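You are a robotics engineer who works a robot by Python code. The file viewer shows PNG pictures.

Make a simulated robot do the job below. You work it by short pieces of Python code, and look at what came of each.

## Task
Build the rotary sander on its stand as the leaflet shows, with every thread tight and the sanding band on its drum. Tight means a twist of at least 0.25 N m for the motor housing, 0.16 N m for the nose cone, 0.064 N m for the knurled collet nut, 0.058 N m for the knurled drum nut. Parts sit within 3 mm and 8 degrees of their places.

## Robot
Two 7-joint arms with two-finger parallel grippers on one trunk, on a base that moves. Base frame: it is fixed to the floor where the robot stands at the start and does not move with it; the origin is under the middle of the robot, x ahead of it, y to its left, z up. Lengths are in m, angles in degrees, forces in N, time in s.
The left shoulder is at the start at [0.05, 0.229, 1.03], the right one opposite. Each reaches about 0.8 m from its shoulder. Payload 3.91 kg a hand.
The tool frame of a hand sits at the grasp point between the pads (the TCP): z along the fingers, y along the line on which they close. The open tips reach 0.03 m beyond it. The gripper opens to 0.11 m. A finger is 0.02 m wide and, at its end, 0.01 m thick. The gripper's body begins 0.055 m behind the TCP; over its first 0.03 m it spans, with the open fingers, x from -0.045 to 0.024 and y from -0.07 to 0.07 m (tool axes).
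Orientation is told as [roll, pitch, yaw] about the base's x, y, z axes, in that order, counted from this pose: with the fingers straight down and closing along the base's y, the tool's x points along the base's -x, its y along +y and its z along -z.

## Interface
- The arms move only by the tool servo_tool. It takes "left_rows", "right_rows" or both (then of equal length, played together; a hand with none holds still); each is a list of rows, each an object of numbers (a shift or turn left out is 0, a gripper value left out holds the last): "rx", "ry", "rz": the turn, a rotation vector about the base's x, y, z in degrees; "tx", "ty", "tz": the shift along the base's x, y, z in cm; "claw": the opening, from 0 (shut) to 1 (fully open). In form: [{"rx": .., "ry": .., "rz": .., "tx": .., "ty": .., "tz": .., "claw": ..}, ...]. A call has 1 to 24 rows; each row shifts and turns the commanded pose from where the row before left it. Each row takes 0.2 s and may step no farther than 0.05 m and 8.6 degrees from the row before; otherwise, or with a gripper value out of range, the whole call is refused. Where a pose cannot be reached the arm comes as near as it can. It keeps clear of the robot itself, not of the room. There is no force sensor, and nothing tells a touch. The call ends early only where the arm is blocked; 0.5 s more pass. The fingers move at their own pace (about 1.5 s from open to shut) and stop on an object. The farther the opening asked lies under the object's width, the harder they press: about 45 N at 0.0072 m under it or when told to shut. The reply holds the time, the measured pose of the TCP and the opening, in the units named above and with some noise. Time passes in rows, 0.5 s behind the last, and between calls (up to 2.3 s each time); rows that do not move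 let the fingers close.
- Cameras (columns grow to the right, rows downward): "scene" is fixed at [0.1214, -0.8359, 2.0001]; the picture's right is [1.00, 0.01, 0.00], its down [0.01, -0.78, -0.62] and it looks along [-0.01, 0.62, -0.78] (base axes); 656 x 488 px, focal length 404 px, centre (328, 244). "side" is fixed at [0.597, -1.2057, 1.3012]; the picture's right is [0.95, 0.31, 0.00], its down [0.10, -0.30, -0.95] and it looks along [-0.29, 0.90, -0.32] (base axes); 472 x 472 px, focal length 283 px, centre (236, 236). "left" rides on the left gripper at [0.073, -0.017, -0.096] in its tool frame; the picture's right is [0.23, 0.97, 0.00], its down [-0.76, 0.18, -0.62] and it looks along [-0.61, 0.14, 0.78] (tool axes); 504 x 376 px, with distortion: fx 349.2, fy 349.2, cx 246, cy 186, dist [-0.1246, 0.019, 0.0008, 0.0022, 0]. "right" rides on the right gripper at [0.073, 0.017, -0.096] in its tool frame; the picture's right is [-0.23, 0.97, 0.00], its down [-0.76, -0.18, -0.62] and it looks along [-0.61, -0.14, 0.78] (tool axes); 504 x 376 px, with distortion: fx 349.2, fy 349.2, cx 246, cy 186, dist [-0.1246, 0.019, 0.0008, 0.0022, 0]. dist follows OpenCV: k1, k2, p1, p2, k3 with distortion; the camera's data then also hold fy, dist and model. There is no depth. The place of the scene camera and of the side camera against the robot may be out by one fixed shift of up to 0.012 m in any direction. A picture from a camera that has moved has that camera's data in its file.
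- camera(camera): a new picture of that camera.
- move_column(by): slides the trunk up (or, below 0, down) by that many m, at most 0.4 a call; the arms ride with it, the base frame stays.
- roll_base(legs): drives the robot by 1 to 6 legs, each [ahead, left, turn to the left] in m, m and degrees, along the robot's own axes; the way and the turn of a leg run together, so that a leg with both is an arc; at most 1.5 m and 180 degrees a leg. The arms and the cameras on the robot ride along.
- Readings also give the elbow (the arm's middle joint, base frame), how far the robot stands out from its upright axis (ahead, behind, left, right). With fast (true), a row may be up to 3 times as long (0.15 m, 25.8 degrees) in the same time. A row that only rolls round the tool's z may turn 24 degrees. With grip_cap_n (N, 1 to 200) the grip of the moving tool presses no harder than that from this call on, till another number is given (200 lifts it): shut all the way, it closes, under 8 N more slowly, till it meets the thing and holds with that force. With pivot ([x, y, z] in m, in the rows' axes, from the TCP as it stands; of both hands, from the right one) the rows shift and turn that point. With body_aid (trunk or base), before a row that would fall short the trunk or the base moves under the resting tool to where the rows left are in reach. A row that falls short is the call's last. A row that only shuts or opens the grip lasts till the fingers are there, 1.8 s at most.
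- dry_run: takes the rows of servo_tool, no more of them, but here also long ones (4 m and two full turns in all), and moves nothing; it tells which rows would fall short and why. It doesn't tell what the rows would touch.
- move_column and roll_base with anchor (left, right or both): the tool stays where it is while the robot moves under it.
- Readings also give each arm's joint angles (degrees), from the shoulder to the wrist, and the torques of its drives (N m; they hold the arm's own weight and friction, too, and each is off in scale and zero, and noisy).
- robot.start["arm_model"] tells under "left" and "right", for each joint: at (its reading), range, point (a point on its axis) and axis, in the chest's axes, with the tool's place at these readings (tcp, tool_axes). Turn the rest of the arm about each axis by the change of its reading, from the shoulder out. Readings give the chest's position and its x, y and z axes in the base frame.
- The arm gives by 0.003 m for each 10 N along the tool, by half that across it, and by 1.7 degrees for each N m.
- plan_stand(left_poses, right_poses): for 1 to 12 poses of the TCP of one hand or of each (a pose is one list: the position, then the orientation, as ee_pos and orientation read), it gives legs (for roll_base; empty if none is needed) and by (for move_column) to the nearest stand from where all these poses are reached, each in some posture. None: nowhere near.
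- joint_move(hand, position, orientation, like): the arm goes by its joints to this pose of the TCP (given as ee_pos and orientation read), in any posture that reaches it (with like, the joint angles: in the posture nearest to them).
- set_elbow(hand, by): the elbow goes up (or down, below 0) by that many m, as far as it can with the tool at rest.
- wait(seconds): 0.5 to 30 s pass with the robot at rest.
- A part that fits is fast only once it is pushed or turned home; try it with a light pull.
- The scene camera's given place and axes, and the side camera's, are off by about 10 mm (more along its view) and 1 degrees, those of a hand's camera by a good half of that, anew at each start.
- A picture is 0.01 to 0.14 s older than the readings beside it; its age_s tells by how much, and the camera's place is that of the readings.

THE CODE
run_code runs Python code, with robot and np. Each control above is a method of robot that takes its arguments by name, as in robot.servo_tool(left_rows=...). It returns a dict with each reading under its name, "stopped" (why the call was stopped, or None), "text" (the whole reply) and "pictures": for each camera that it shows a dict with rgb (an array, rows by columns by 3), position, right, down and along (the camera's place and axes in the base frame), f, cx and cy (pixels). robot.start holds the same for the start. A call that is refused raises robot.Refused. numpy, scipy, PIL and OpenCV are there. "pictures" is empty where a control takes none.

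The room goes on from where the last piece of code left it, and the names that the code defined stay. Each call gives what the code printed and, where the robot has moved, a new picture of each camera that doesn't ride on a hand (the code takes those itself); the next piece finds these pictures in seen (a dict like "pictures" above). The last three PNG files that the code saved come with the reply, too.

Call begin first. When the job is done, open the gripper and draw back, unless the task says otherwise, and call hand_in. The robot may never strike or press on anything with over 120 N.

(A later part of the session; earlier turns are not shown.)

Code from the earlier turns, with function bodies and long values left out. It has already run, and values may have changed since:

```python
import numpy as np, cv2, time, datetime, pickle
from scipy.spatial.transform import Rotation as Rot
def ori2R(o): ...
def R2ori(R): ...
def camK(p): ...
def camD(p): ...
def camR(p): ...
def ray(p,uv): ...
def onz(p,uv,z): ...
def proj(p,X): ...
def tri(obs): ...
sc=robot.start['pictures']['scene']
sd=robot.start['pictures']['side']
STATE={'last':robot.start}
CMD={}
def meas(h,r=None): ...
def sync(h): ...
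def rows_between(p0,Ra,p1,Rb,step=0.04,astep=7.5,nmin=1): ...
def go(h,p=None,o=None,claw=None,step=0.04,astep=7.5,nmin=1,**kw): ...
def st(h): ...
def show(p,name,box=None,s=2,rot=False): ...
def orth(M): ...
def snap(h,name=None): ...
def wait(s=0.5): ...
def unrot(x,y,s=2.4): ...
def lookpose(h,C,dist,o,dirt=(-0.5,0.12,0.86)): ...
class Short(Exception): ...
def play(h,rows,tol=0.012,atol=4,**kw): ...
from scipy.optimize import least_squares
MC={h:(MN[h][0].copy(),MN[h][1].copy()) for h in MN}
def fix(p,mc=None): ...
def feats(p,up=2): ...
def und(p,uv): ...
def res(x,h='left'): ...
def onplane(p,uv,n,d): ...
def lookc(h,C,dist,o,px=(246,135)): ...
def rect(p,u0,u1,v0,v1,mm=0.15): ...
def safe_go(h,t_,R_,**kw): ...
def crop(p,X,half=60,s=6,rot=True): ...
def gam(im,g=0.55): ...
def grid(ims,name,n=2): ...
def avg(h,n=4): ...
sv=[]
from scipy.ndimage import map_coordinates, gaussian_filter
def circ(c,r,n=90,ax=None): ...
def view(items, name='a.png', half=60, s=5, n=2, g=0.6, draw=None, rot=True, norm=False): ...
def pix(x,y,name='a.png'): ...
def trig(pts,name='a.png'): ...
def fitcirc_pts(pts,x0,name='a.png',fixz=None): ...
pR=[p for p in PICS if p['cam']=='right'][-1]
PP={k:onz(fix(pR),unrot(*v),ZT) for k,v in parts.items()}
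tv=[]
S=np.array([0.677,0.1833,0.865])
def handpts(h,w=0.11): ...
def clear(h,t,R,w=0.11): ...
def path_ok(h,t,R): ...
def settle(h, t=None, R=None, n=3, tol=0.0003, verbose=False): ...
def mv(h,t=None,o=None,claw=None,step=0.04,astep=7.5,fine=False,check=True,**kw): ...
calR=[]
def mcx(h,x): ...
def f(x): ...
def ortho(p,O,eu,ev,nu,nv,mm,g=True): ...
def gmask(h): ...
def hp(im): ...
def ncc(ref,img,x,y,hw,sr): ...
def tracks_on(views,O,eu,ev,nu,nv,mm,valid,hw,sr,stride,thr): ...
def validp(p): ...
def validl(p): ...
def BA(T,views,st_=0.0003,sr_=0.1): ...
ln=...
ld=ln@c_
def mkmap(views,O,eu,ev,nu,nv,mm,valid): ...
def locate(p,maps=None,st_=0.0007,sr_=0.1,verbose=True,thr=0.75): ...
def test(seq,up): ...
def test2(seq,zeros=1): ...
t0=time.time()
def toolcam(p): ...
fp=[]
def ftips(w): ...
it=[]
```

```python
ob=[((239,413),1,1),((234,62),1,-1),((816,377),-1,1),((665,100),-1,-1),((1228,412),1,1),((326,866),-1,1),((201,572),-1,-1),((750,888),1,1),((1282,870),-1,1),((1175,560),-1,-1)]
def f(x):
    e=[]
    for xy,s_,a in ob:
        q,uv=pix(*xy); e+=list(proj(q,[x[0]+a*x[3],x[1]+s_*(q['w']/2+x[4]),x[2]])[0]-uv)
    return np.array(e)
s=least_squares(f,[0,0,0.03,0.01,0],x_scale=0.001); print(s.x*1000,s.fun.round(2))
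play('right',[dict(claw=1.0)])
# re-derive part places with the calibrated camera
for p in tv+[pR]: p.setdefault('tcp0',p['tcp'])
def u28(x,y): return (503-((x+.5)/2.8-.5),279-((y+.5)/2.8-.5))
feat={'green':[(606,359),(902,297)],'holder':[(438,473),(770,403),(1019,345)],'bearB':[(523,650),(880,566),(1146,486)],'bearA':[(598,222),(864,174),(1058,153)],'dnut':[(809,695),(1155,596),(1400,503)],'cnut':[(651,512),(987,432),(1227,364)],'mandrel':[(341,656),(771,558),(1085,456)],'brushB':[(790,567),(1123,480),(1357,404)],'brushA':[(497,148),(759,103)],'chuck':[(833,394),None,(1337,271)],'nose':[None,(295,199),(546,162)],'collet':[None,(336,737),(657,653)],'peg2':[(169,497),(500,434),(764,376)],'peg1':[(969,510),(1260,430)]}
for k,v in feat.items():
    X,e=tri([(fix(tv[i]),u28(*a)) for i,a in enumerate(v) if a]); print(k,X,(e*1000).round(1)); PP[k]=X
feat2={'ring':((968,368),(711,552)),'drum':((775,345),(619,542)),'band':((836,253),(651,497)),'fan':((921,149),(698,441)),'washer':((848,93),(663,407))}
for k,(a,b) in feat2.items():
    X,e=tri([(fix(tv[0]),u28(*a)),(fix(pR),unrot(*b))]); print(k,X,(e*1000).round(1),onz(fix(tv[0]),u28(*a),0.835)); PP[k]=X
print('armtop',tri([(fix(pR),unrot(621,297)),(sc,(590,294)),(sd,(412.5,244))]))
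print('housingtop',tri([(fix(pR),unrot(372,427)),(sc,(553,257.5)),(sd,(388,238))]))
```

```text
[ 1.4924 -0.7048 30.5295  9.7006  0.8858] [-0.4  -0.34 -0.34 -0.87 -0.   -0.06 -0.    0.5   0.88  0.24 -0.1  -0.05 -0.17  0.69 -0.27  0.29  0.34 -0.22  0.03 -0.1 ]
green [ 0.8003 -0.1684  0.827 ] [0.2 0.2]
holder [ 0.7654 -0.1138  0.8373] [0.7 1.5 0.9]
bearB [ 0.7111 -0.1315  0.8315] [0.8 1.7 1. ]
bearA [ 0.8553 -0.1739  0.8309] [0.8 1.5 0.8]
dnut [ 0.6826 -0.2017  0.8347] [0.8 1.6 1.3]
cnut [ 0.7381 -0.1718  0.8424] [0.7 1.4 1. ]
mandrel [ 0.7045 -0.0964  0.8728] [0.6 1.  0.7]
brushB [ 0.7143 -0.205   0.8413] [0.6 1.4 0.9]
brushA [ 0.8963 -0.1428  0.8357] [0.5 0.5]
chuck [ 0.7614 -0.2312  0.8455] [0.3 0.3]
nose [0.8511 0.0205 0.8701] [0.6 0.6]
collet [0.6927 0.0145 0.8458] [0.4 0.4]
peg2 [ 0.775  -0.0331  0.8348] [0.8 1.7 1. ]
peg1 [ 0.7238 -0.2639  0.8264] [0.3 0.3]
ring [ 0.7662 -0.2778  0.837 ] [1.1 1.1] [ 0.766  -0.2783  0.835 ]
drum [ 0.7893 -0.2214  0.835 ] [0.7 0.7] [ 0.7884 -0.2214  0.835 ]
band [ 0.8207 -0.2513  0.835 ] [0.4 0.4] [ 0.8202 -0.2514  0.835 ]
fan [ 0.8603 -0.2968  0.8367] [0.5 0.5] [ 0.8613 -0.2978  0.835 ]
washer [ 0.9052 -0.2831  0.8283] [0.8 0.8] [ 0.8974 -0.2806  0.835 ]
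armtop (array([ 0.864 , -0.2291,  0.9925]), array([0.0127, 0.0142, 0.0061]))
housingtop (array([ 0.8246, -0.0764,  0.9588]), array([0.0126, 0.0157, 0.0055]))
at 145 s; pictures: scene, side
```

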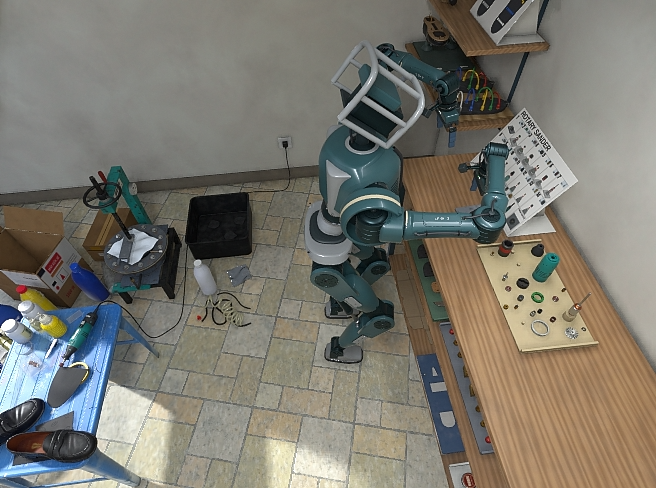

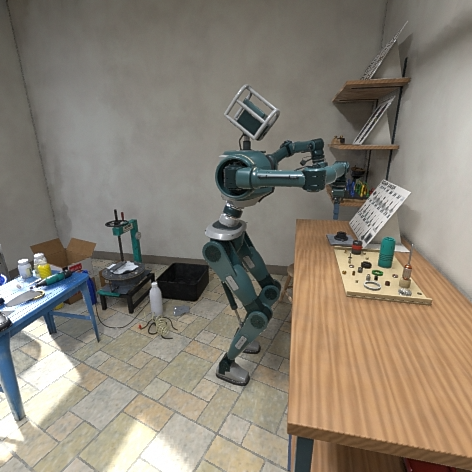

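```python
lib8=r'''
AM=robot.start['arm_model']
FT=np.array([0.0015,-0.0007,0.0305])
def fk(h,q,chest=None):
    m=AM[h]; R=np.eye(3); t=np.zeros(3); pts=[]
    for i in range(7):
        a=np.array(m['axis'][i]); a=a/np.linalg.norm(a); P=np.array(m['point'][i]); pts.append(R@P+t)
        Ri=Rot.from_rotvec(a*np.radians(q[i]-m['at'][i])).as_matrix(); t=t+R@(P-Ri@P); R=R@Ri
    c=np.array(STATE['last']['chest position']) if chest is None else chest
    return R@np.array(m['tcp'])+t+c,R@orth(np.array(m['tool_axes']).T),np.array(pts)+c
def ik(h,t,R,q0=None,chest=None,w=0.0005):
    q0=np.array(STATE['last'][h+'_joint angles'] if q0 is None else q0,float); rg=np.array(AM[h]['range'])
    def f(q):
        p,Rm,_=fk(h,q,chest); return np.r_[(p-t)*100,Rot.from_matrix(Rm@R.T).as_rotvec()*20,(q-q0)*w]
    s=least_squares(f,np.clip(q0,rg[:,0]+3,rg[:,1]-3),bounds=(rg[:,0]+2,rg[:,1]-2),x_scale=10)
    return s.x,np.linalg.norm(s.fun[:6])
def obspose(X,az,el,dist,px=(246,150),roll=0,h='left'):
    # camera at azimuth az, elevation el from X; X appears at px; picture upside down
    d=-np.array([np.cos(np.radians(az))*np.cos(np.radians(el)),np.sin(np.radians(az))*np.cos(np.radians(el)),np.sin(np.radians(el))])
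    up=np.array([0,0,1.])-d*d[2]; up/=np.linalg.norm(up); up=Rot.from_rotvec(d*np.radians(roll)).as_matrix()@up
    A=np.c_[np.cross(up,d),up,d]
    dt=MC[h][1]@np.array([(px[0]-246)/349,(px[1]-186)/349,1]); dt/=np.linalg.norm(dt)
    ut=np.array([-1.,0,0]); ut=ut-dt*(dt@ut); ut/=np.linalg.norm(ut)
    R=A@np.c_[np.cross(ut,dt),ut,dt].T
    return np.array(X)-dist*d-R@MC[h][0],R
'''
open('lib8.py','w').write(lib8); exec(lib8)
for h in('left','right'): print(fk(h,STATE['last'][h+'_joint angles'])[0],meas(h)[0])
for az in (105,120,135,150):
    for z in (0.87,1.08):
        t_,R_=obspose([S[0],S[1],z],az,15,0.24)
        q,e=ik('left',t_,R_); print(az,z,t_,R2ori(R_).round(0),q.round(0),round(e,3),clear('left',t_,R_),fk('left',q)[2][3])
```

```text
[0.5472 0.4061 1.0805] [0.5485 0.4047 1.081 ]
[0.6396 0.1604 0.9819] [0.6392 0.158  0.9815]
105 0.87 [0.6567 0.2973 0.9154] [ -8. -43. -75.] [ 115.   49. -145.  117. -110.    6. -170.] 7.936 (0.052, 0.879) [0.4347 0.5774 1.2247]
105 1.08 [0.6567 0.2973 1.1254] [ -8. -43. -75.] [  61.   29.  -16.  109.  -89.  113. -170.] 9.453 (0.157, 1.089) [0.4817 0.4988 1.0325]
120 0.87 [0.6279 0.2882 0.9154] [ -8. -43. -60.] [ 117.   52. -145.  121. -100.   10. -170.] 3.447 (0.078, 0.879) [0.4181 0.5908 1.2255]
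120 1.08 [0.6279 0.2882 1.1254] [ -8. -43. -60.] [  60.   41.  -23.  117.  -90.   99. -170.] 4.104 (0.183, 1.089) [0.4512 0.5479 1.0445]
135 0.87 [0.6024 0.2719 0.9154] [ -8. -43. -45.] [ 103.   62. -126.  126. -112.   23. -155.] 0.0 (0.104, 0.879) [0.3912 0.619  1.1747]
135 1.08 [0.6024 0.2719 1.1254] [ -8. -43. -45.] [ 124.   66. -105.  125.  -71.   51. -169.] 0.0 (0.209, 1.089) [0.358  0.6262 1.2277]
150 0.87 [0.582  0.2496 0.9154] [ -8. -43. -30.] [  94.   60. -118.  136. -146.   41. -112.] 0.0 (0.128, 0.879) [0.4067 0.6105 1.1518]
150 1.08 [0.582  0.2496 1.1254] [ -8. -43. -30.] [ 130.   61. -108.  134.  -89.   52. -134.] 0.0 (0.233, 1.089) [0.3656 0.6137 1.2538]
at 145 s; pictures: none, as the robot has not moved
```

```python
mv('right',[0.68,0.09,1.0],[0,0,0])
t_,R_=obspose([0.68,0.09,1.06],128,15,0.40,px=(246,160)); print(t_,ik('left',t_,R_))
sync('left'); mv('left',t_,R_); st('left')
hv=[]
for yw in (38,-52):
    mv('right',o=[0,0,yw]); p=avg('left',2); p['other']=meas('right'); hv.append(p)
for i,p in enumerate(hv): show(gam(p['rgb'],0.7),'ab'[i]+'.png',box=(60,0,460,290),rot=True,s=3)
```

```text
[0.5207 0.3086 1.1436] (array([  61.153 ,   68.8898,  -24.2294,  133.6015,  -69.2213,   81.9276, -170.    ]), np.float64(0.0008381864157517361))
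left t 149.9 pos [0.5186 0.3108 1.1425] ori [-8.6, -41.7, -52.1] w 0.1101 err mm [-2.1  2.2 -1.1] deg [ 0.  -0.  -0.1] q [69.1, 74.3, -33.8, 133.6, -65.9, 77.1, -172.5]
at 154 s; pictures: scene, side, a.png, b.png
```

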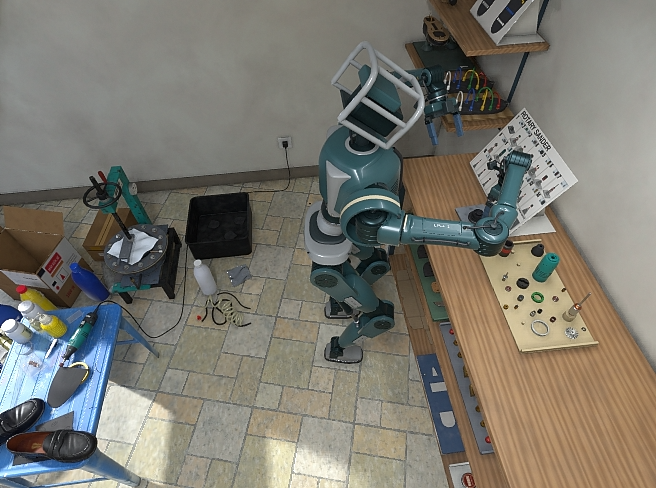

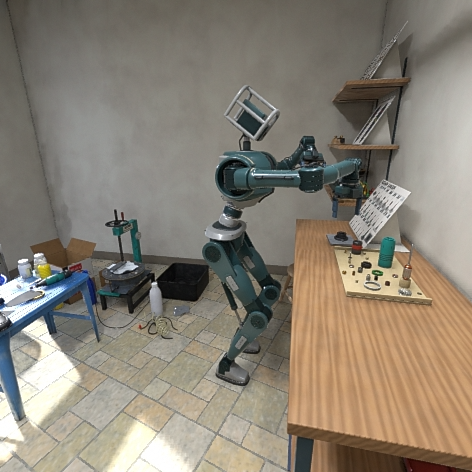

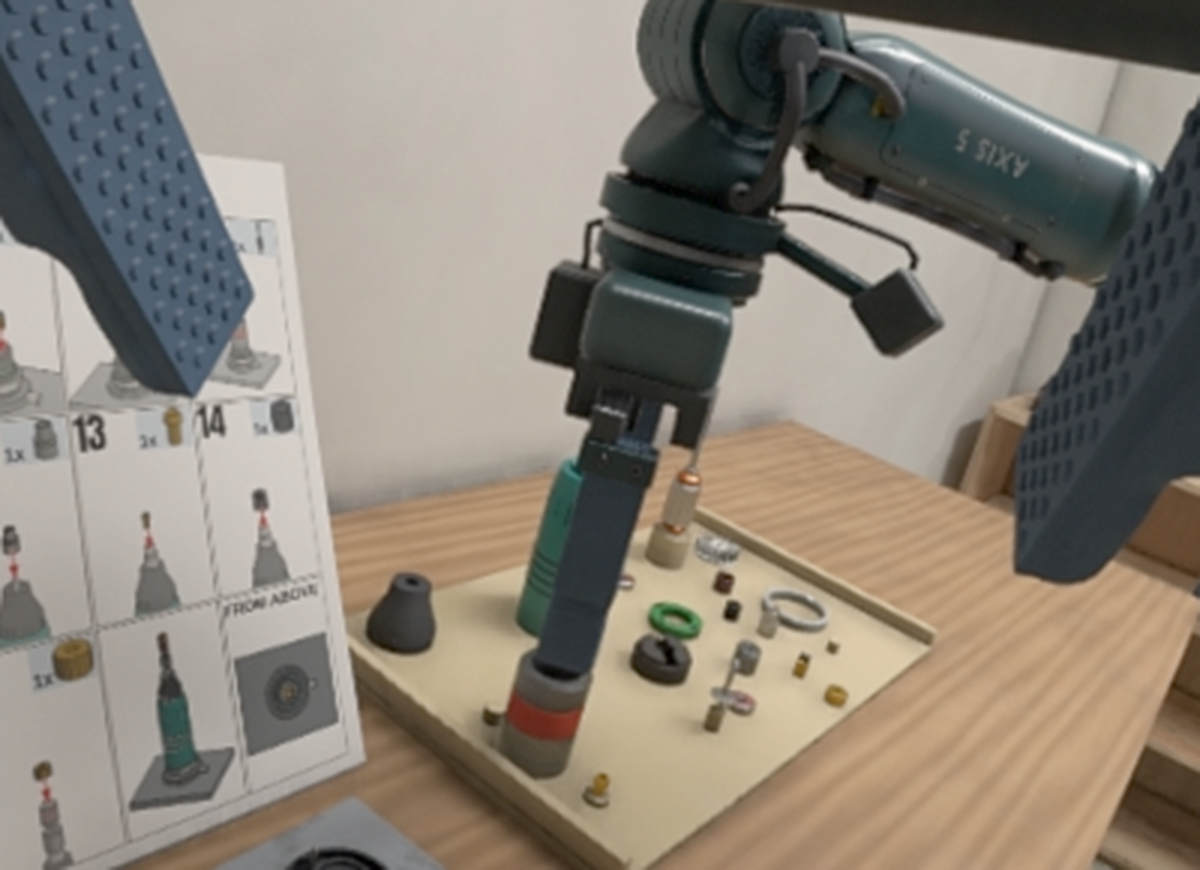

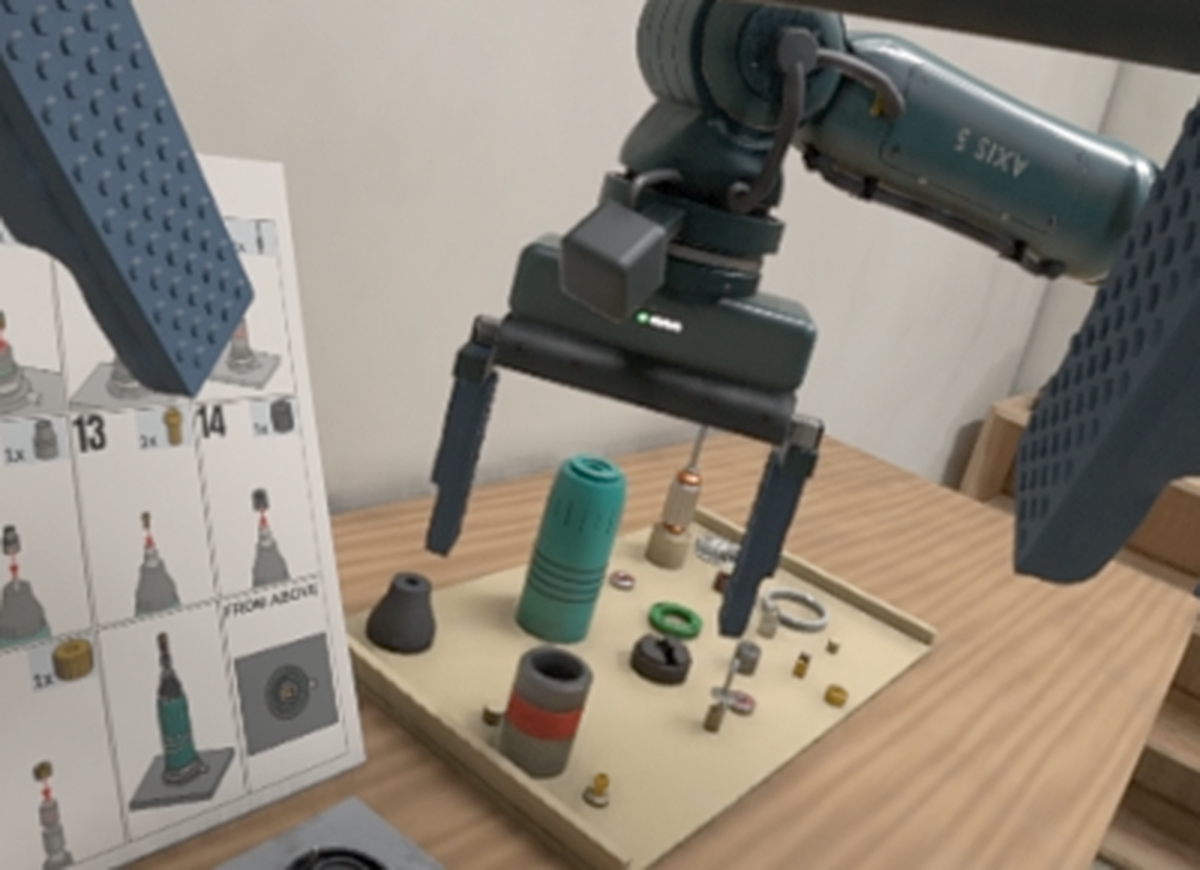

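```python
lib9=r'''
def edgepts(p,P,Pn,sr=2.0,pol=0,chan=None,thr=0.0,mask=True):
    # P points on curve, Pn points slightly outside; returns uv of edges, normal, strength
    q=fix(p); U=proj(q,P); N=proj(q,Pn)-U; T=np.gradient(U,axis=0); T/=np.linalg.norm(T,axis=1)[:,None]+1e-12
    N2=np.c_[T[:,1],-T[:,0]]; N=N2*np.sign((N2*N).sum(1))[:,None]
    im=p['rgb'].astype(float)
    g=np.sqrt(im.mean(2)+2) if chan is None else chan(im)
    ss=np.arange(-sr-0.5,sr+0.51,0.125); A=0
    for dt in(-1,0,1):
        Q=U[:,None]+N[:,None]*ss[None,:,None]+T[:,None]*dt
        A=A+map_coordinates(g,[Q[...,1],Q[...,0]],order=3,mode='nearest')/3
    D=A[:,8:]-A[:,:-8]; s2=ss[4:-4]; E=np.abs(D) if pol==0 else D*pol
    k=E.argmax(1); ok=(k>0)&(k<len(s2)-1)&(E.max(1)>thr)&(U[:,0]>3)&(U[:,0]<500)&(U[:,1]>3)&(U[:,1]<372)
    return U+N*s2[k][:,None],N,E.max(1),ok
def fitcirc(views,x0,sr=2.0,pol=0,chan=None,arc=None,fixp=(),thr=0.12,iters=3,verbose=True,n=72):
    # x0=(cx,cy,z,r); arc=(a0,a1) degrees from the direction to the camera (symmetric, 0=near side,180=far)
    x=np.array(x0,float); free=[i for i in range(4) if i not in fixp]
    for it in range(iters):
        obs=[]
        for p in views:
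            P=circ(x[:3],x[3],n); uv,N,E,ok=edgepts(p,P,circ(x[:3],x[3]+0.0005,n),sr if it==0 else min(sr,1.25),pol,chan,thr)
            c=fix(p)['position']-x[:3]; a=np.abs((np.arange(n)*360/n-np.degrees(np.arctan2(c[1],c[0]))+180)%360-180)
            if arc is not None: ok&=(a>=arc[0])&(a<=arc[1])
            obs.append((fix(p),np.where(ok)[0],uv[ok],N[ok]))
        def f(y):
            z=x.copy(); z[free]=y; P=circ(z[:3],z[3],n)
            return np.concatenate([((proj(q,P)[i]-uv)*N).sum(1) for q,i,uv,N in obs])
        s=least_squares(f,x[free],loss='cauchy',f_scale=0.3,x_scale=0.001); x[free]=s.x
    if verbose: print('circle',x.round(5),'n',len(s.fun),'med px',np.median(np.abs(s.fun)).round(2))
    return x
def boxpts(x,y,z,d=0.005):
    g=np.meshgrid(*[np.linspace(a,b,max(2,int(np.ceil((b-a)/d))+1)) for a,b in(x,y,z)]); return np.c_[g[0].ravel(),g[1].ravel(),g[2].ravel()]
def handmodel(h,w):
    sg=1 if h=='right' else -1; P={}
    fi=np.vstack([boxpts((-0.0105,0.0105),(w/2,w/2+0.011),(0.012,0.0305),0.003),boxpts((-0.011,0.011),(w/2,w/2+0.016),(-0.055,0.012))])
    P['fing']=np.vstack([fi,fi*[1,-1,1]])+[FT[0],FT[1],0]
    P['body']=np.vstack([boxpts((-0.027,0.027),(-0.063,0.063),(-0.112,-0.053)),boxpts((-0.048,-0.025),(-0.04,0.04),(-0.113,-0.068)),boxpts((-0.035,0.035),(-0.035,0.035),(-0.23,-0.11),0.01)])
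    P['cam']=boxpts((0.058,0.108),(sg*0.02-0.023,sg*0.02+0.023),(-0.132,-0.085),0.008)
    return P
OBST={}
def clr(h,t,R,w,skip=(),n=4):
    out=[]
    for k,Q in handmodel(h,w).items():
        W=t+Q@R.T
        for name,(x,y,r,zt) in OBST.items():
            if name in skip: continue
            a=np.hypot(W[:,0]-x,W[:,1]-y)-r; b=W[:,2]-zt
            d=np.where((a>0)&(b>0),np.hypot(a,b),np.maximum(a,b)).min(); out.append((round(d*1000,1),k,name))
        m=(W[:,1]>0.09)&(W[:,2]<1.1)
        if m.any(): out.append((round((W[m]@ln-ld).min()*1000,1),k,'leaflet'))
    return [(float(a),b,c) for a,b,c in sorted(out)[:n]]
def tipto(X,o):
    R=ori2R(o) if np.ndim(o)==1 else o
    return np.array(X,float)-R@FT,R
def tip(h='right',pose=None):
    t,R=pose or meas(h); return t+R@FT
'''
open('lib9.py','w').write(lib9); exec(lib9)
sviews=calR+sv
c1=fitcirc(sviews,[0.677,0.1833,0.8672,0.0118],pol=-1)
c2=fitcirc(sviews,[c1[0],c1[1],c1[2],0.0102],pol=1,sr=1.5,arc=(90,180))
c3=fitcirc(sviews,[c1[0],c1[1],0.8635,0.0205],pol=1,sr=2,arc=(70,180))
c4=fitcirc(sviews,[c1[0],c1[1],c3[2],0.022],pol=0,sr=1.5,arc=(100,180))
c5=fitcirc(sviews,[c1[0],c1[1],0.842,0.0323],pol=0,sr=2)
view([(p,S-[0,0,0.01]) for p in (calR[3],calR[6],sv[3],sv[2])],half=70,s=5,draw=[circ(c[:3],c[3],40) for c in(c1,c2,c3,c4,c5)])
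```

```text
circle [0.6768 0.1836 0.868  0.0115] n 1058 med px 0.25
circle [0.6768 0.1836 0.8673 0.0102] n 539 med px 0.13
circle [0.6768 0.1837 0.8633 0.0201] n 555 med px 0.25
circle [0.6768 0.1838 0.8631 0.0219] n 384 med px 0.23
circle [0.6771 0.1838 0.8422 0.0327] n 850 med px 0.37
at 154 s; pictures: a.png
```

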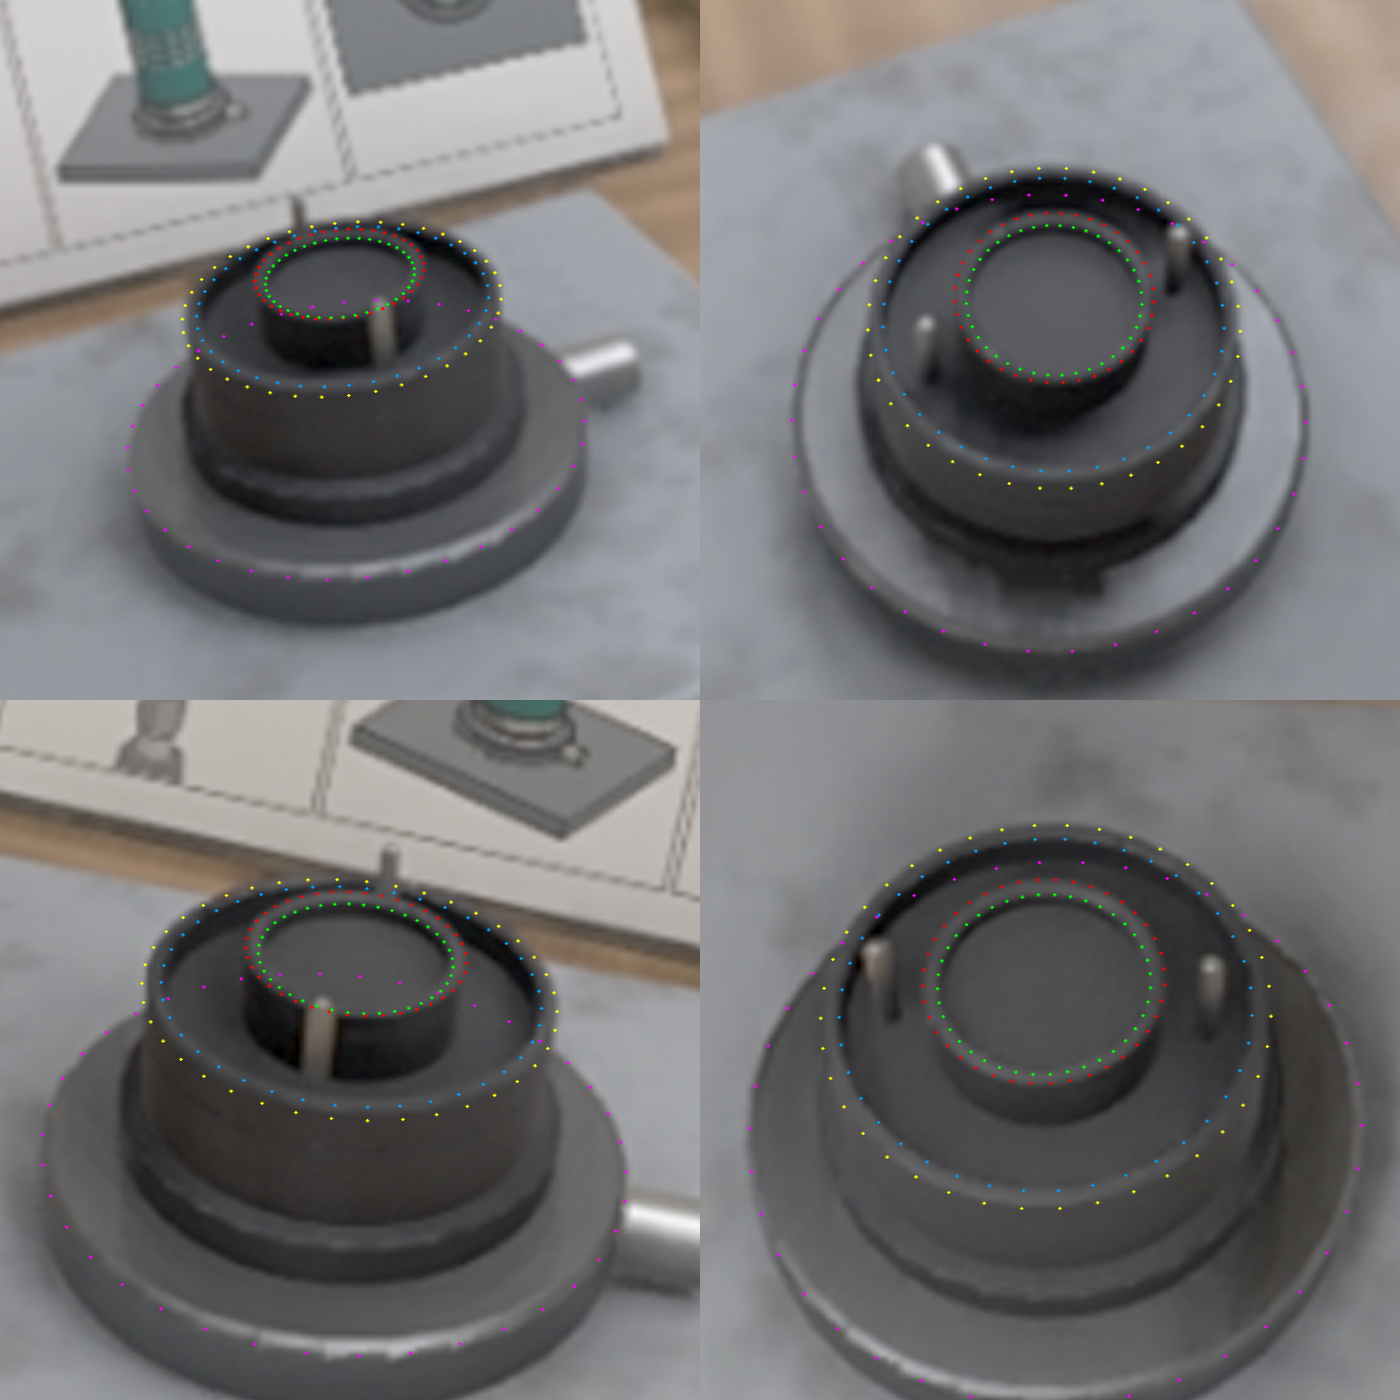

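```python
AX=np.array([0.6768,0.18365])
def zat(x,y,r,far=False,c=None,name='a.png'):
    c=AX if c is None else c
    o,d=ray(*pix(x,y,name)); a=d[:2]@d[:2]; b=(o[:2]-c[:2])@d[:2]; cc=(o[:2]-c[:2])@(o[:2]-c[:2])-r*r
    t=(-b+(1 if far else -1)*np.sqrt(max(b*b-a*cc,0)))/a; return round(float(o[2]+t*d[2]),5)
def rz(x,y,c=None,name='a.png'):
    c=AX if c is None else c
    o,d=ray(*pix(x,y,name)); t=-((o[:2]-c[:2])@d[:2])/(d[:2]@d[:2]); X=o+t*d
    return round(float(np.cross(np.r_[d[:2],0]/np.linalg.norm(d[:2]),np.r_[X[:2]-c[:2],0])[2]*-1000),2),round(float(X[2]),5)
print('step r',rz(122,1100),rz(560,1140),'wall bottom',zat(345,1220,0.022),'step top/bottom',zat(345,1245,0.0242),zat(340,1282,0.0242))
print('floor',zat(350,1078,0.0117),zat(1045,1122,0.0117),'cup floor',zat(358,914,0.0102,True),zat(1045,905,0.0102,True))
pA=trig([(297,201),(927,320),(391,848),(1212,961)]); pB=trig([(379,300),(1179,228),(322,1000),(876,945)])
PIN=np.degrees(np.arctan2(*(pA-pB)[1::-1])); print((pA+pB)/2,np.linalg.norm(pA-pB),PIN, 'pin r',rz(303,1040,pB),rz(335,1040,pB))
OBST.update(housing=(0.833,-0.084,0.026,0.96),arm=(0.872,-0.243,0.016,0.925),shaft=(0.872,-0.243,0.004,1.005),stator=(0.737,0.026,0.021,0.885),nose=(0.853,0.0205,0.022,0.872),mandrel=(0.7045,-0.0964,0.008,0.874),
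 collet=(0.6927,0.0145,0.006,0.847),holder=(0.7654,-0.1138,0.0205,0.84),green=(0.797,-0.168,0.021,0.833),bearA=(0.8553,-0.1739,0.01,0.832),bearB=(0.7111,-0.1315,0.01,0.832),dnut=(0.6826,-0.2017,0.008,0.836),cnut=(0.7381,-0.1718,0.009,0.844),
 brushB=(0.7143,-0.205,0.006,0.842),brushA=(0.893,-0.1428,0.006,0.842),chuck=(0.7614,-0.2312,0.007,0.847),drum=(0.788,-0.2214,0.006,0.838),band=(0.82,-0.2513,0.008,0.838),fan=(0.8603,-0.2968,0.02,0.837),washer=(0.906,-0.283,0.006,0.828),ring=(0.769,-0.279,0.027,0.833),peg1=(0.72,-0.263,0.005,0.835),peg2=(0.775,-0.033,0.006,0.835))
mv('right',[0.70,-0.05,1.04],[0,0,0]); mv('right',[0.72,-0.2,1.03],[0,0,0])
rv=[]
for o_,d_ in [([0,0,0],0.2),([0,0,50],0.2)]:
    t_,R_=lookc('right',[0.769,-0.279,0.83],d_,o_,px=(246,130)); print(t_,clr('right',t_,R_,0.11),ik('right',t_,R_))
```

```text
step r (-23.96, 0.84805) (24.45, 0.8485) wall bottom 0.85039 step top/bottom 0.84909 0.84402
floor 0.86022 0.86074 cup floor 0.86597 0.86533
[0.6922 0.1862 0.8717] res mm [0.3  0.31 0.06 0.37]
[0.6613 0.1809 0.8722] res mm [0.15 0.22 0.1  0.18]
[0.6767 0.1836 0.872 ] 0.03134102481777679 9.712340886470205 pin r (-1.59, 0.86728) (1.5, 0.86761)
[ 0.7444 -0.2757  0.9081] [(31.1, 'fing', 'chuck'), (37.9, 'fing', 'brushB'), (44.8, 'fing', 'cnut'), (48.9, 'fing', 'drum')] (array([  83.6663,   49.4282,  -88.7004,   63.5243,  -92.1211,   85.0168, -165.8589]), np.float64(2.7255254459753902e-05))
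[ 0.7507 -0.2958  0.9081] [(42.9, 'fing', 'peg1'), (51.1, 'fing', 'brushB'), (52.5, 'fing', 'ring'), (54.3, 'fing', 'chuck')] (array([ 116.2001,   47.2564, -145.    ,   91.261 ,  -97.3131,   50.908 , -170.    ]), np.float64(10.23326370308521))
at 158 s; pictures: scene, side
```

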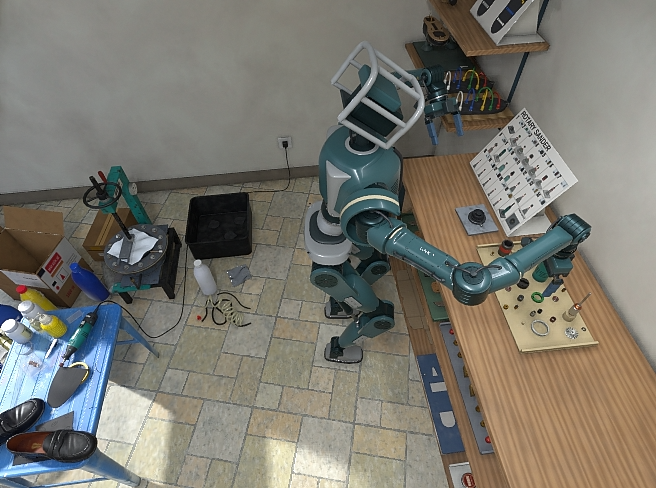

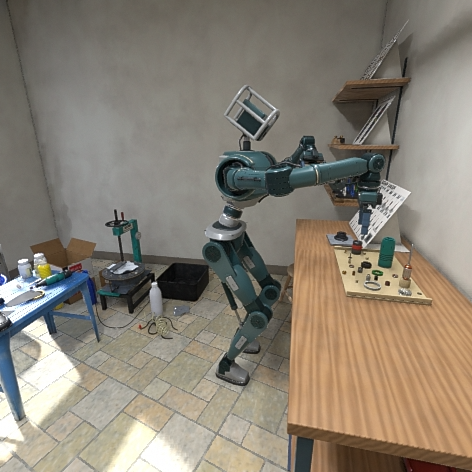

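```python
def travel(h,t,R,zsafe=1.045,**kw):
    p0=CMD[h][0]; t=np.array(t,float); R=ori2R(R) if np.ndim(R)==1 else R
    z=max(zsafe,p0[2],t[2])
    if z-p0[2]>0.002: mv(h,[p0[0],p0[1],z])
    mv(h,[t[0],t[1],z],R)
    if z-t[2]>0.0005: mv(h,t,R,**kw)
def pathclr(h,t,R,w,skip=()):
    p0,Ra=CMD[h]; rv=Rot.from_matrix(R@Ra.T).as_rotvec()
    return min(clr(h,p0+(t-p0)*a,Rot.from_rotvec(rv*a).as_matrix()@Ra,w,skip,1)[0] for a in np.linspace(0,1,9))
def mvs(h,t,R,w=None,minclr=8,skip=(),**kw):
    R=ori2R(R) if np.ndim(R)==1 else R; t=np.array(t,float)
    w=STATE['last'][h+'_gripper_width'] if w is None else w
    c=pathclr(h,t,R,w,skip)
    if c[0]<minclr: print('too near',c); raise Short()
    mv(h,t,R,**kw)
rv=[]
for o_,d_ in [([0,0,-5],0.2),([0,0,-60],0.21),([0,0,-110],0.22)]:
    t_,R_=lookc('right',[0.769,-0.279,0.83],d_,o_,px=(246,130)); print(t_,pathclr('right',t_,R_,0.11),ik('right',t_,R_))
    try:
        mvs('right',t_,R_); rv.append(avg('right'))
    except Short: pass
view([(p,(0.775,-0.27,0.83)) for p in rv],half=100,s=3.5,g=0.9)
```

```text
[ 0.7447 -0.2736  0.9081] (30.9, 'fing', 'chuck') (array([  83.6505,   49.2592,  -88.6644,   63.6471,  -92.1697,   85.0429, -160.5672]), np.float64(2.2257268968796997e-05))
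[ 0.758  -0.2513  0.9168] (30.9, 'fing', 'chuck') (array([  83.8696,   45.5506,  -86.9047,   61.4866,  -93.1549,   86.8199, -104.093 ]), np.float64(6.049985731035233e-05))
[ 0.7859 -0.2487  0.9255] (5.2, 'fing', 'arm') (array([ 84.627 ,  38.7756, -85.3551,  49.7462, -94.0154,  88.2627, -59.1388]), np.float64(4.006812125512998e-05))
too near (5.1, 'fing', 'arm')
at 161 s; pictures: scene, side, a.png
```

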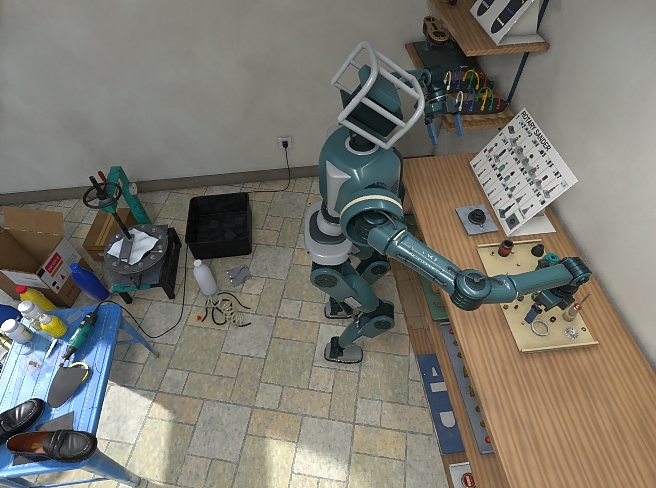

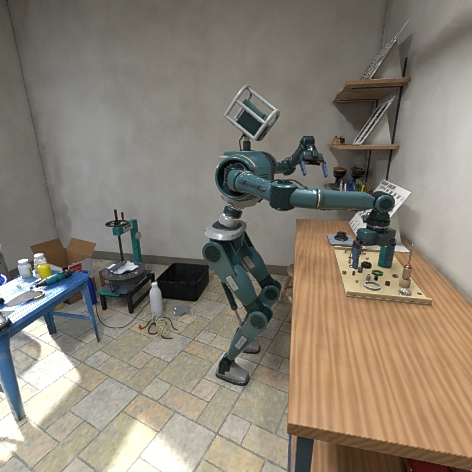

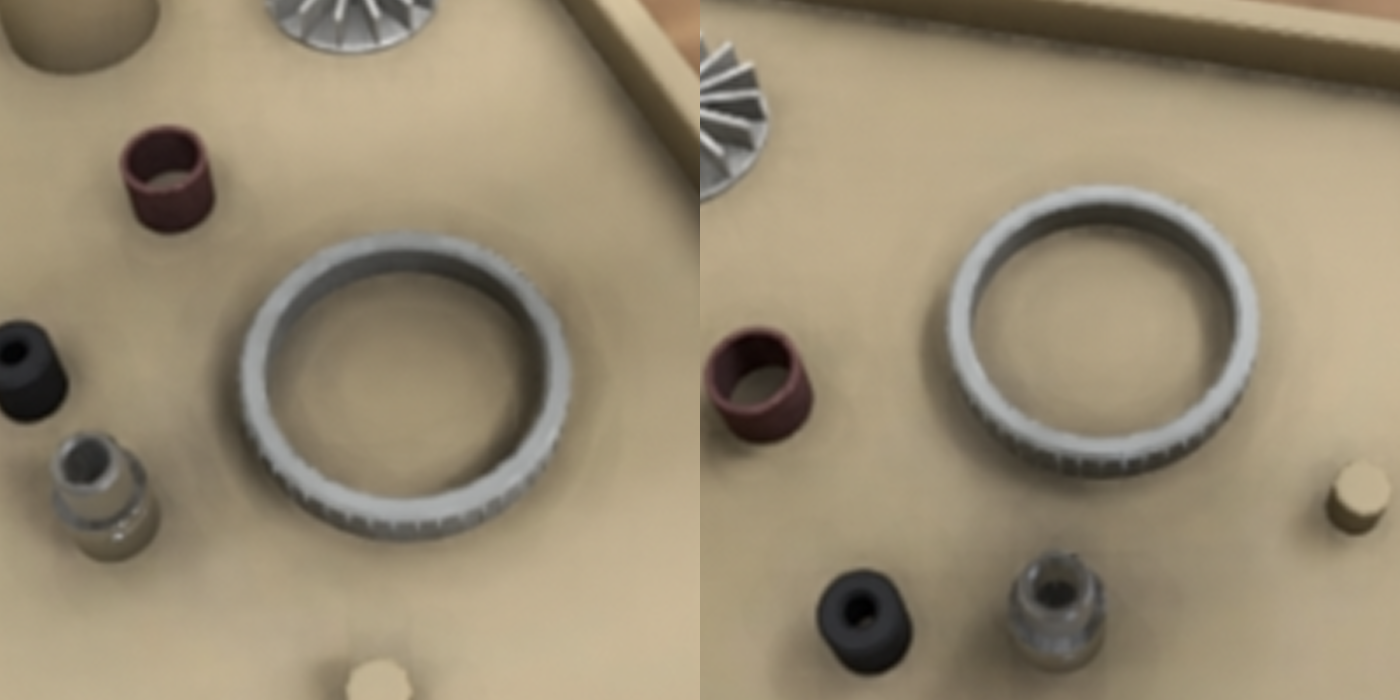

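```python
x0=fitcirc_pts([(265,375),(546,375),(405,251),(405,498),(972,315),(1235,315),(1103,204),(1103,437)],[0.769,-0.279,0.832,0.022])
ri=fitcirc(rv+[tv[0]],x0,pol=1)
ro=fitcirc(rv+[tv[0]],[*ri[:3],0.026],pol=0,arc=(80,180))
print('bottom',zat(405,271,ri[3],True,ri),zat(1103,224,ri[3],True,ri),zat(405,540,ro[3],False,ri),zat(1103,477,ro[3],False,ri))
b=fitcirc_pts([(121,160),(209,160),(167,126),(164,195),(704,371),(806,371),(757,326),(755,416)],[0.82,-0.25,0.838,0.008]); print('band bottom',zat(170,233,b[3],False,b),zat(768,442,b[3],False,b))
print('drum top',trig([(14,352),(861,608)]),'chuck top',trig([(85,461),(1056,582)]))
def yawscan(X,w,skip,yaws=range(-180,61,15),pitch=0):
    for yw in yaws:
        R=Rot.from_euler('z',yw,degrees=True).as_matrix()@ori2R([0,pitch,0]); t,R=tipto(X,R)
        q0=np.array(STATE['last']['right_joint angles'],float); q0[6]=np.clip(-140-yw,-160,160)
        q,e=ik('right',t,R,q0); print(yw,clr('right',t,R,w,skip,3),'ik',round(e,2),q.round(0))
yawscan([ri[0],ri[1],0.827],0.066,['ring'])
```

```text
[ 0.7676 -0.2773  0.8334  0.0222] rms 0.18
circle [ 0.7679 -0.2775  0.8331  0.0225] n 165 med px 0.25
circle [ 0.7677 -0.2774  0.8333  0.0261] n 90 med px 0.33
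bottom 0.82584 0.82659 0.82571 0.82602
[ 0.8181 -0.249   0.8365  0.008 ] rms 0.27
band bottom 0.82525 0.82657
[ 0.7865 -0.2188  0.8372] res mm [0.14 0.14]
[ 0.7599 -0.2281  0.8463] res mm [0.17 0.17]
drum top [ 0.7865 -0.2188  0.8372] chuck top [ 0.7599 -0.2281  0.8463]
-180 [(-4.5, 'fing', 'chuck'), (9.3, 'fing', 'drum'), (23.9, 'cam', 'arm')] ik 0.0 [ 78.  43. -87.  51. -94.  80.   8.]
-165 [(-4.4, 'fing', 'chuck'), (1.0, 'cam', 'shaft'), (17.5, 'cam', 'arm')] ik 0.0 [ 78.  43. -87.  51. -94.  80.  -7.]
-150 [(-2.2, 'cam', 'shaft'), (-0.3, 'fing', 'chuck'), (17.5, 'cam', 'arm')] ik 0.0 [ 78.  42. -87.  51. -94.  80. -22.]
-135 [(1.7, 'cam', 'shaft'), (8.1, 'fing', 'peg1'), (10.1, 'fing', 'chuck')] ik 0.0 [ 78.  42. -87.  50. -94.  80. -37.]
-120 [(-0.2, 'fing', 'peg1'), (19.2, 'fing', 'chuck'), (22.0, 'cam', 'arm')] ik 0.0 [ 78.  42. -87.  50. -94.  80. -52.]
-105 [(1.0, 'fing', 'peg1'), (20.3, 'fing', 'band'), (26.7, 'fing', 'fan')] ik 0.0 [ 78.  42. -87.  50. -94.  80. -67.]
-90 [(0.5, 'fing', 'peg1'), (9.6, 'fing', 'band'), (25.4, 'body', 'arm')] ik 0.0 [ 78.  42. -87.  50. -94.  80. -82.]
-75 [(5.2, 'fing', 'band'), (10.9, 'fing', 'peg1'), (28.6, 'fing', 'fan')] ik 0.0 [ 78.  42. -87.  50. -94.  80. -97.]
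-60 [(6.2, 'fing', 'band'), (21.0, 'fing', 'peg1'), (22.0, 'fing', 'drum')] ik 0.0 [  78.   42.  -87.   50.  -94.   80. -112.]
-45 [(5.8, 'fing', 'band'), (11.9, 'fing', 'drum'), (19.7, 'fing', 'chuck')] ik 0.0 [  78.   42.  -87.   50.  -94.   80. -127.]
-30 [(8.3, 'fing', 'drum'), (10.8, 'fing', 'chuck'), (14.1, 'fing', 'band')] ik 0.0 [  78.   42.  -87.   50.  -94.   80. -142.]
-15 [(0.5, 'fing', 'chuck'), (8.7, 'fing', 'drum'), (25.1, 'fing', 'band')] ik 0.0 [  78.   42.  -87.   50.  -94.   80. -157.]
0 [(-4.5, 'fing', 'chuck'), (9.3, 'fing', 'drum'), (34.2, 'fing', 'band')] ik 0.36 [  81.   43.  -93.   52.  -90.   78. -170.]
15 [(-4.4, 'fing', 'chuck'), (17.9, 'fing', 'drum'), (27.7, 'fing', 'peg1')] ik 3.38 [  87.   46. -106.   64.  -90.   71. -170.]
30 [(-0.3, 'fing', 'chuck'), (18.8, 'fing', 'peg1'), (28.9, 'fing', 'drum')] ik 6.32 [  98.   46. -124.   75.  -90.   60. -170.]
45 [(8.1, 'fing', 'peg1'), (10.1, 'fing', 'chuck'), (31.7, 'fing', 'fan')] ik 8.8 [ 109.   41. -145.   83.  -92.   45. -170.]
60 [(-0.2, 'fing', 'peg1'), (19.2, 'fing', 'chuck'), (26.1, 'fing', 'fan')] ik 10.99 [ 108.   43. -145.   89. -106.   43. -170.]
at 161 s; pictures: none, as the robot has not moved
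```

```python
ZT=0.826
lib10=r'''
def nudge(h,d,step=0.02,zeros=1,rv=None,**kw):
    p0,R=CMD[h]; R1=R if rv is None else Rot.from_rotvec(rv,degrees=True).as_matrix()@R
    return play(h,rows_between(p0,R,p0+np.array(d,float),R1,step=step)+[{}]*zeros,**kw)
def aim(h,t,R,tol=0.0012,n=3):
    # close the loop on the readings
    for i in range(n):
        p,Rm=meas(h); e=t-p; rv=Rot.from_matrix(R@Rm.T).as_rotvec(degrees=True)
        CMD[h]=[p,Rm]
        if np.linalg.norm(e)<tol and np.linalg.norm(rv)<0.25: break
        play(h,rows_between(p,Rm,t,R)+[{}])
    CMD[h]=[meas(h)[0],R]
def claw(w,h='right',cap=None,extra=1):
    kw={} if cap is None else dict(grip_cap_n=cap)
    play(h,[dict(claw=float(np.clip(w/0.11,0,1)))]+[{}]*extra,**kw); return STATE['last'][h+'_gripper_width']
def yawR(yw,pitch=0): return Rot.from_euler('z',yw,degrees=True).as_matrix()@ori2R([0,pitch,0])
def fingpts(p):
    t,R=p['tcp']; w=p['w']
    return np.vstack([t+(FT+np.c_[np.linspace(-0.0097,0.0097,9),np.full(9,s*(w/2+0.0009)),np.zeros(9)])@R.T for s in(-1,1)])
'''
open('lib10.py','w').write(lib10); exec(lib10)
OBST['ring']=(ri[0],ri[1],0.0262,0.833); OBST['band']=(0.8181,-0.249,0.008,0.838); OBST['drum']=(0.7865,-0.2188,0.0062,0.838); OBST['chuck']=(0.7599,-0.2281,0.007,0.847)
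R=yawR(-30); t,_=tipto([ri[0],ri[1],0.856],R)
mvs('right',t+[0,0,0.02],R); print(claw(0.064)); mvs('right',t,R); aim('right',t,R); st('right')
p=avg('right'); c=fitcirc([p],ri,pol=1,fixp=(2,3),sr=5); print('tip',tip(pose=p['tcp']))
view([(p,c[:3]+[0,0,0.008])],half=130,s=4,g=0.9,draw=[circ(c[:3],c[3],40),fingpts(p)])
```

```text
0.0635
right t 164.8 pos [ 0.7692 -0.277   0.887 ] ori [0.1, 0.1, -29.9] w 0.0635 err mm [0. 0. 0.] deg [0.1 0.  0.1] q [80.8, 42.4, -86.3, 51.2, -93.6, 83.7, -141.6]
circle [ 0.7678 -0.277   0.8331  0.0225] n 72 med px 0.25
tip [ 0.7695 -0.2765  0.8571]
at 165 s; pictures: scene, side, a.png
```

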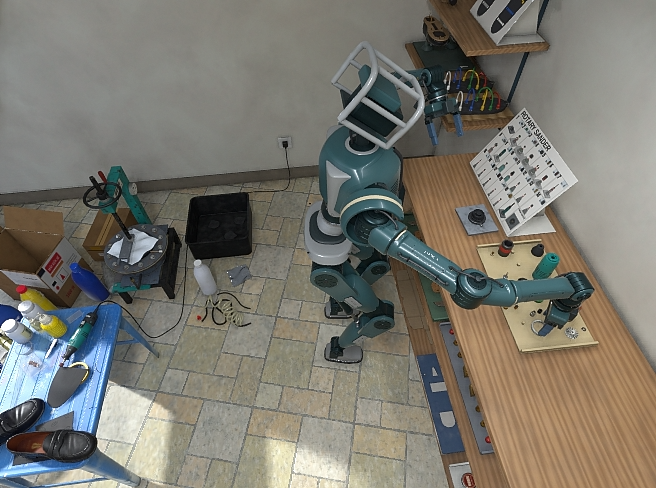

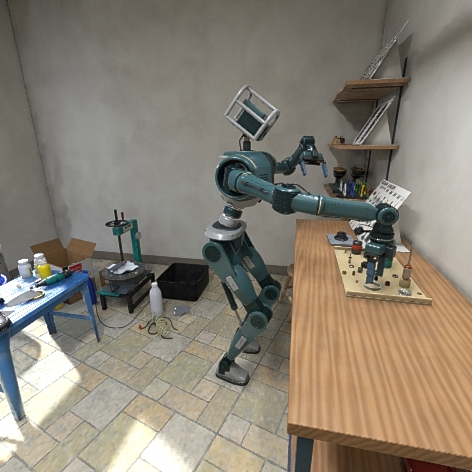

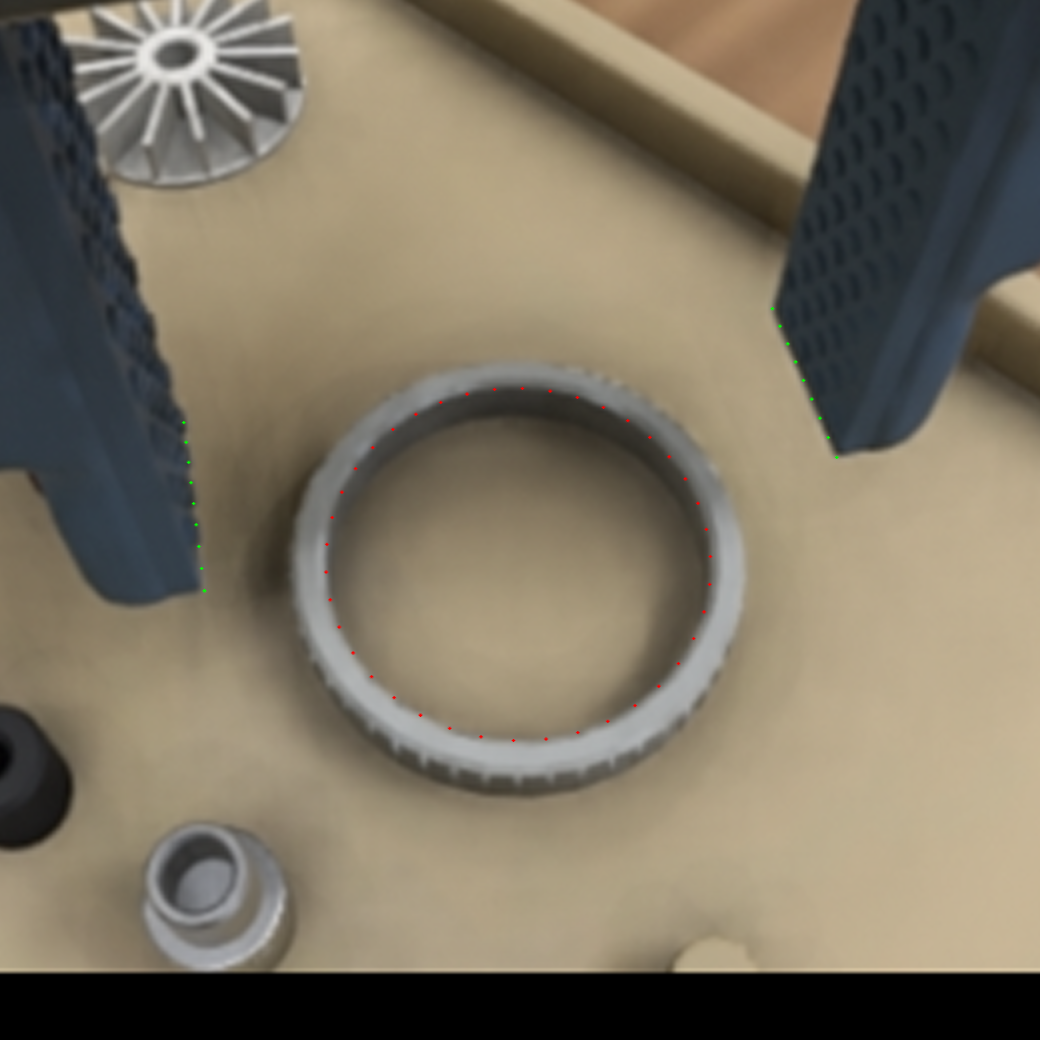

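```python
nudge('right',np.array([c[0],c[1],ZT+0.0015])-tip(pose=p['tcp']),step=0.01)
p=avg('right',2); c=fitcirc([p],c,pol=1,fixp=(3,),sr=4); print('tip',tip(pose=p['tcp']))
print(claw(0,cap=20,extra=2)); p1=avg('right',2)
nudge('right',[0,0,0.025],step=0.01); st('right'); p2=avg('right')
def totool(p,X): t,R=p['tcp']; return R.T@(np.array(X)-t)
view([(toolcam(q),(0,0,0.025)) for q in(p,p1,p2)],half=90,s=3.5,g=0.9)
```

```text
circle [ 0.7684 -0.2781  0.8338  0.0225] n 67 med px 0.13
tip [ 0.7692 -0.2782  0.8277]
0.0512
right t 168.4 pos [ 0.7687 -0.2772  0.8816] ori [-0.1, -0.1, -30.0] w 0.0512 err mm [ 1.2  0.3 -0.8] deg [-0.1 -0.  -0. ] q [80.2, 42.6, -86.2, 51.5, -93.9, 83.2, -141.3]
at 168 s; pictures: scene, side, a.png
```

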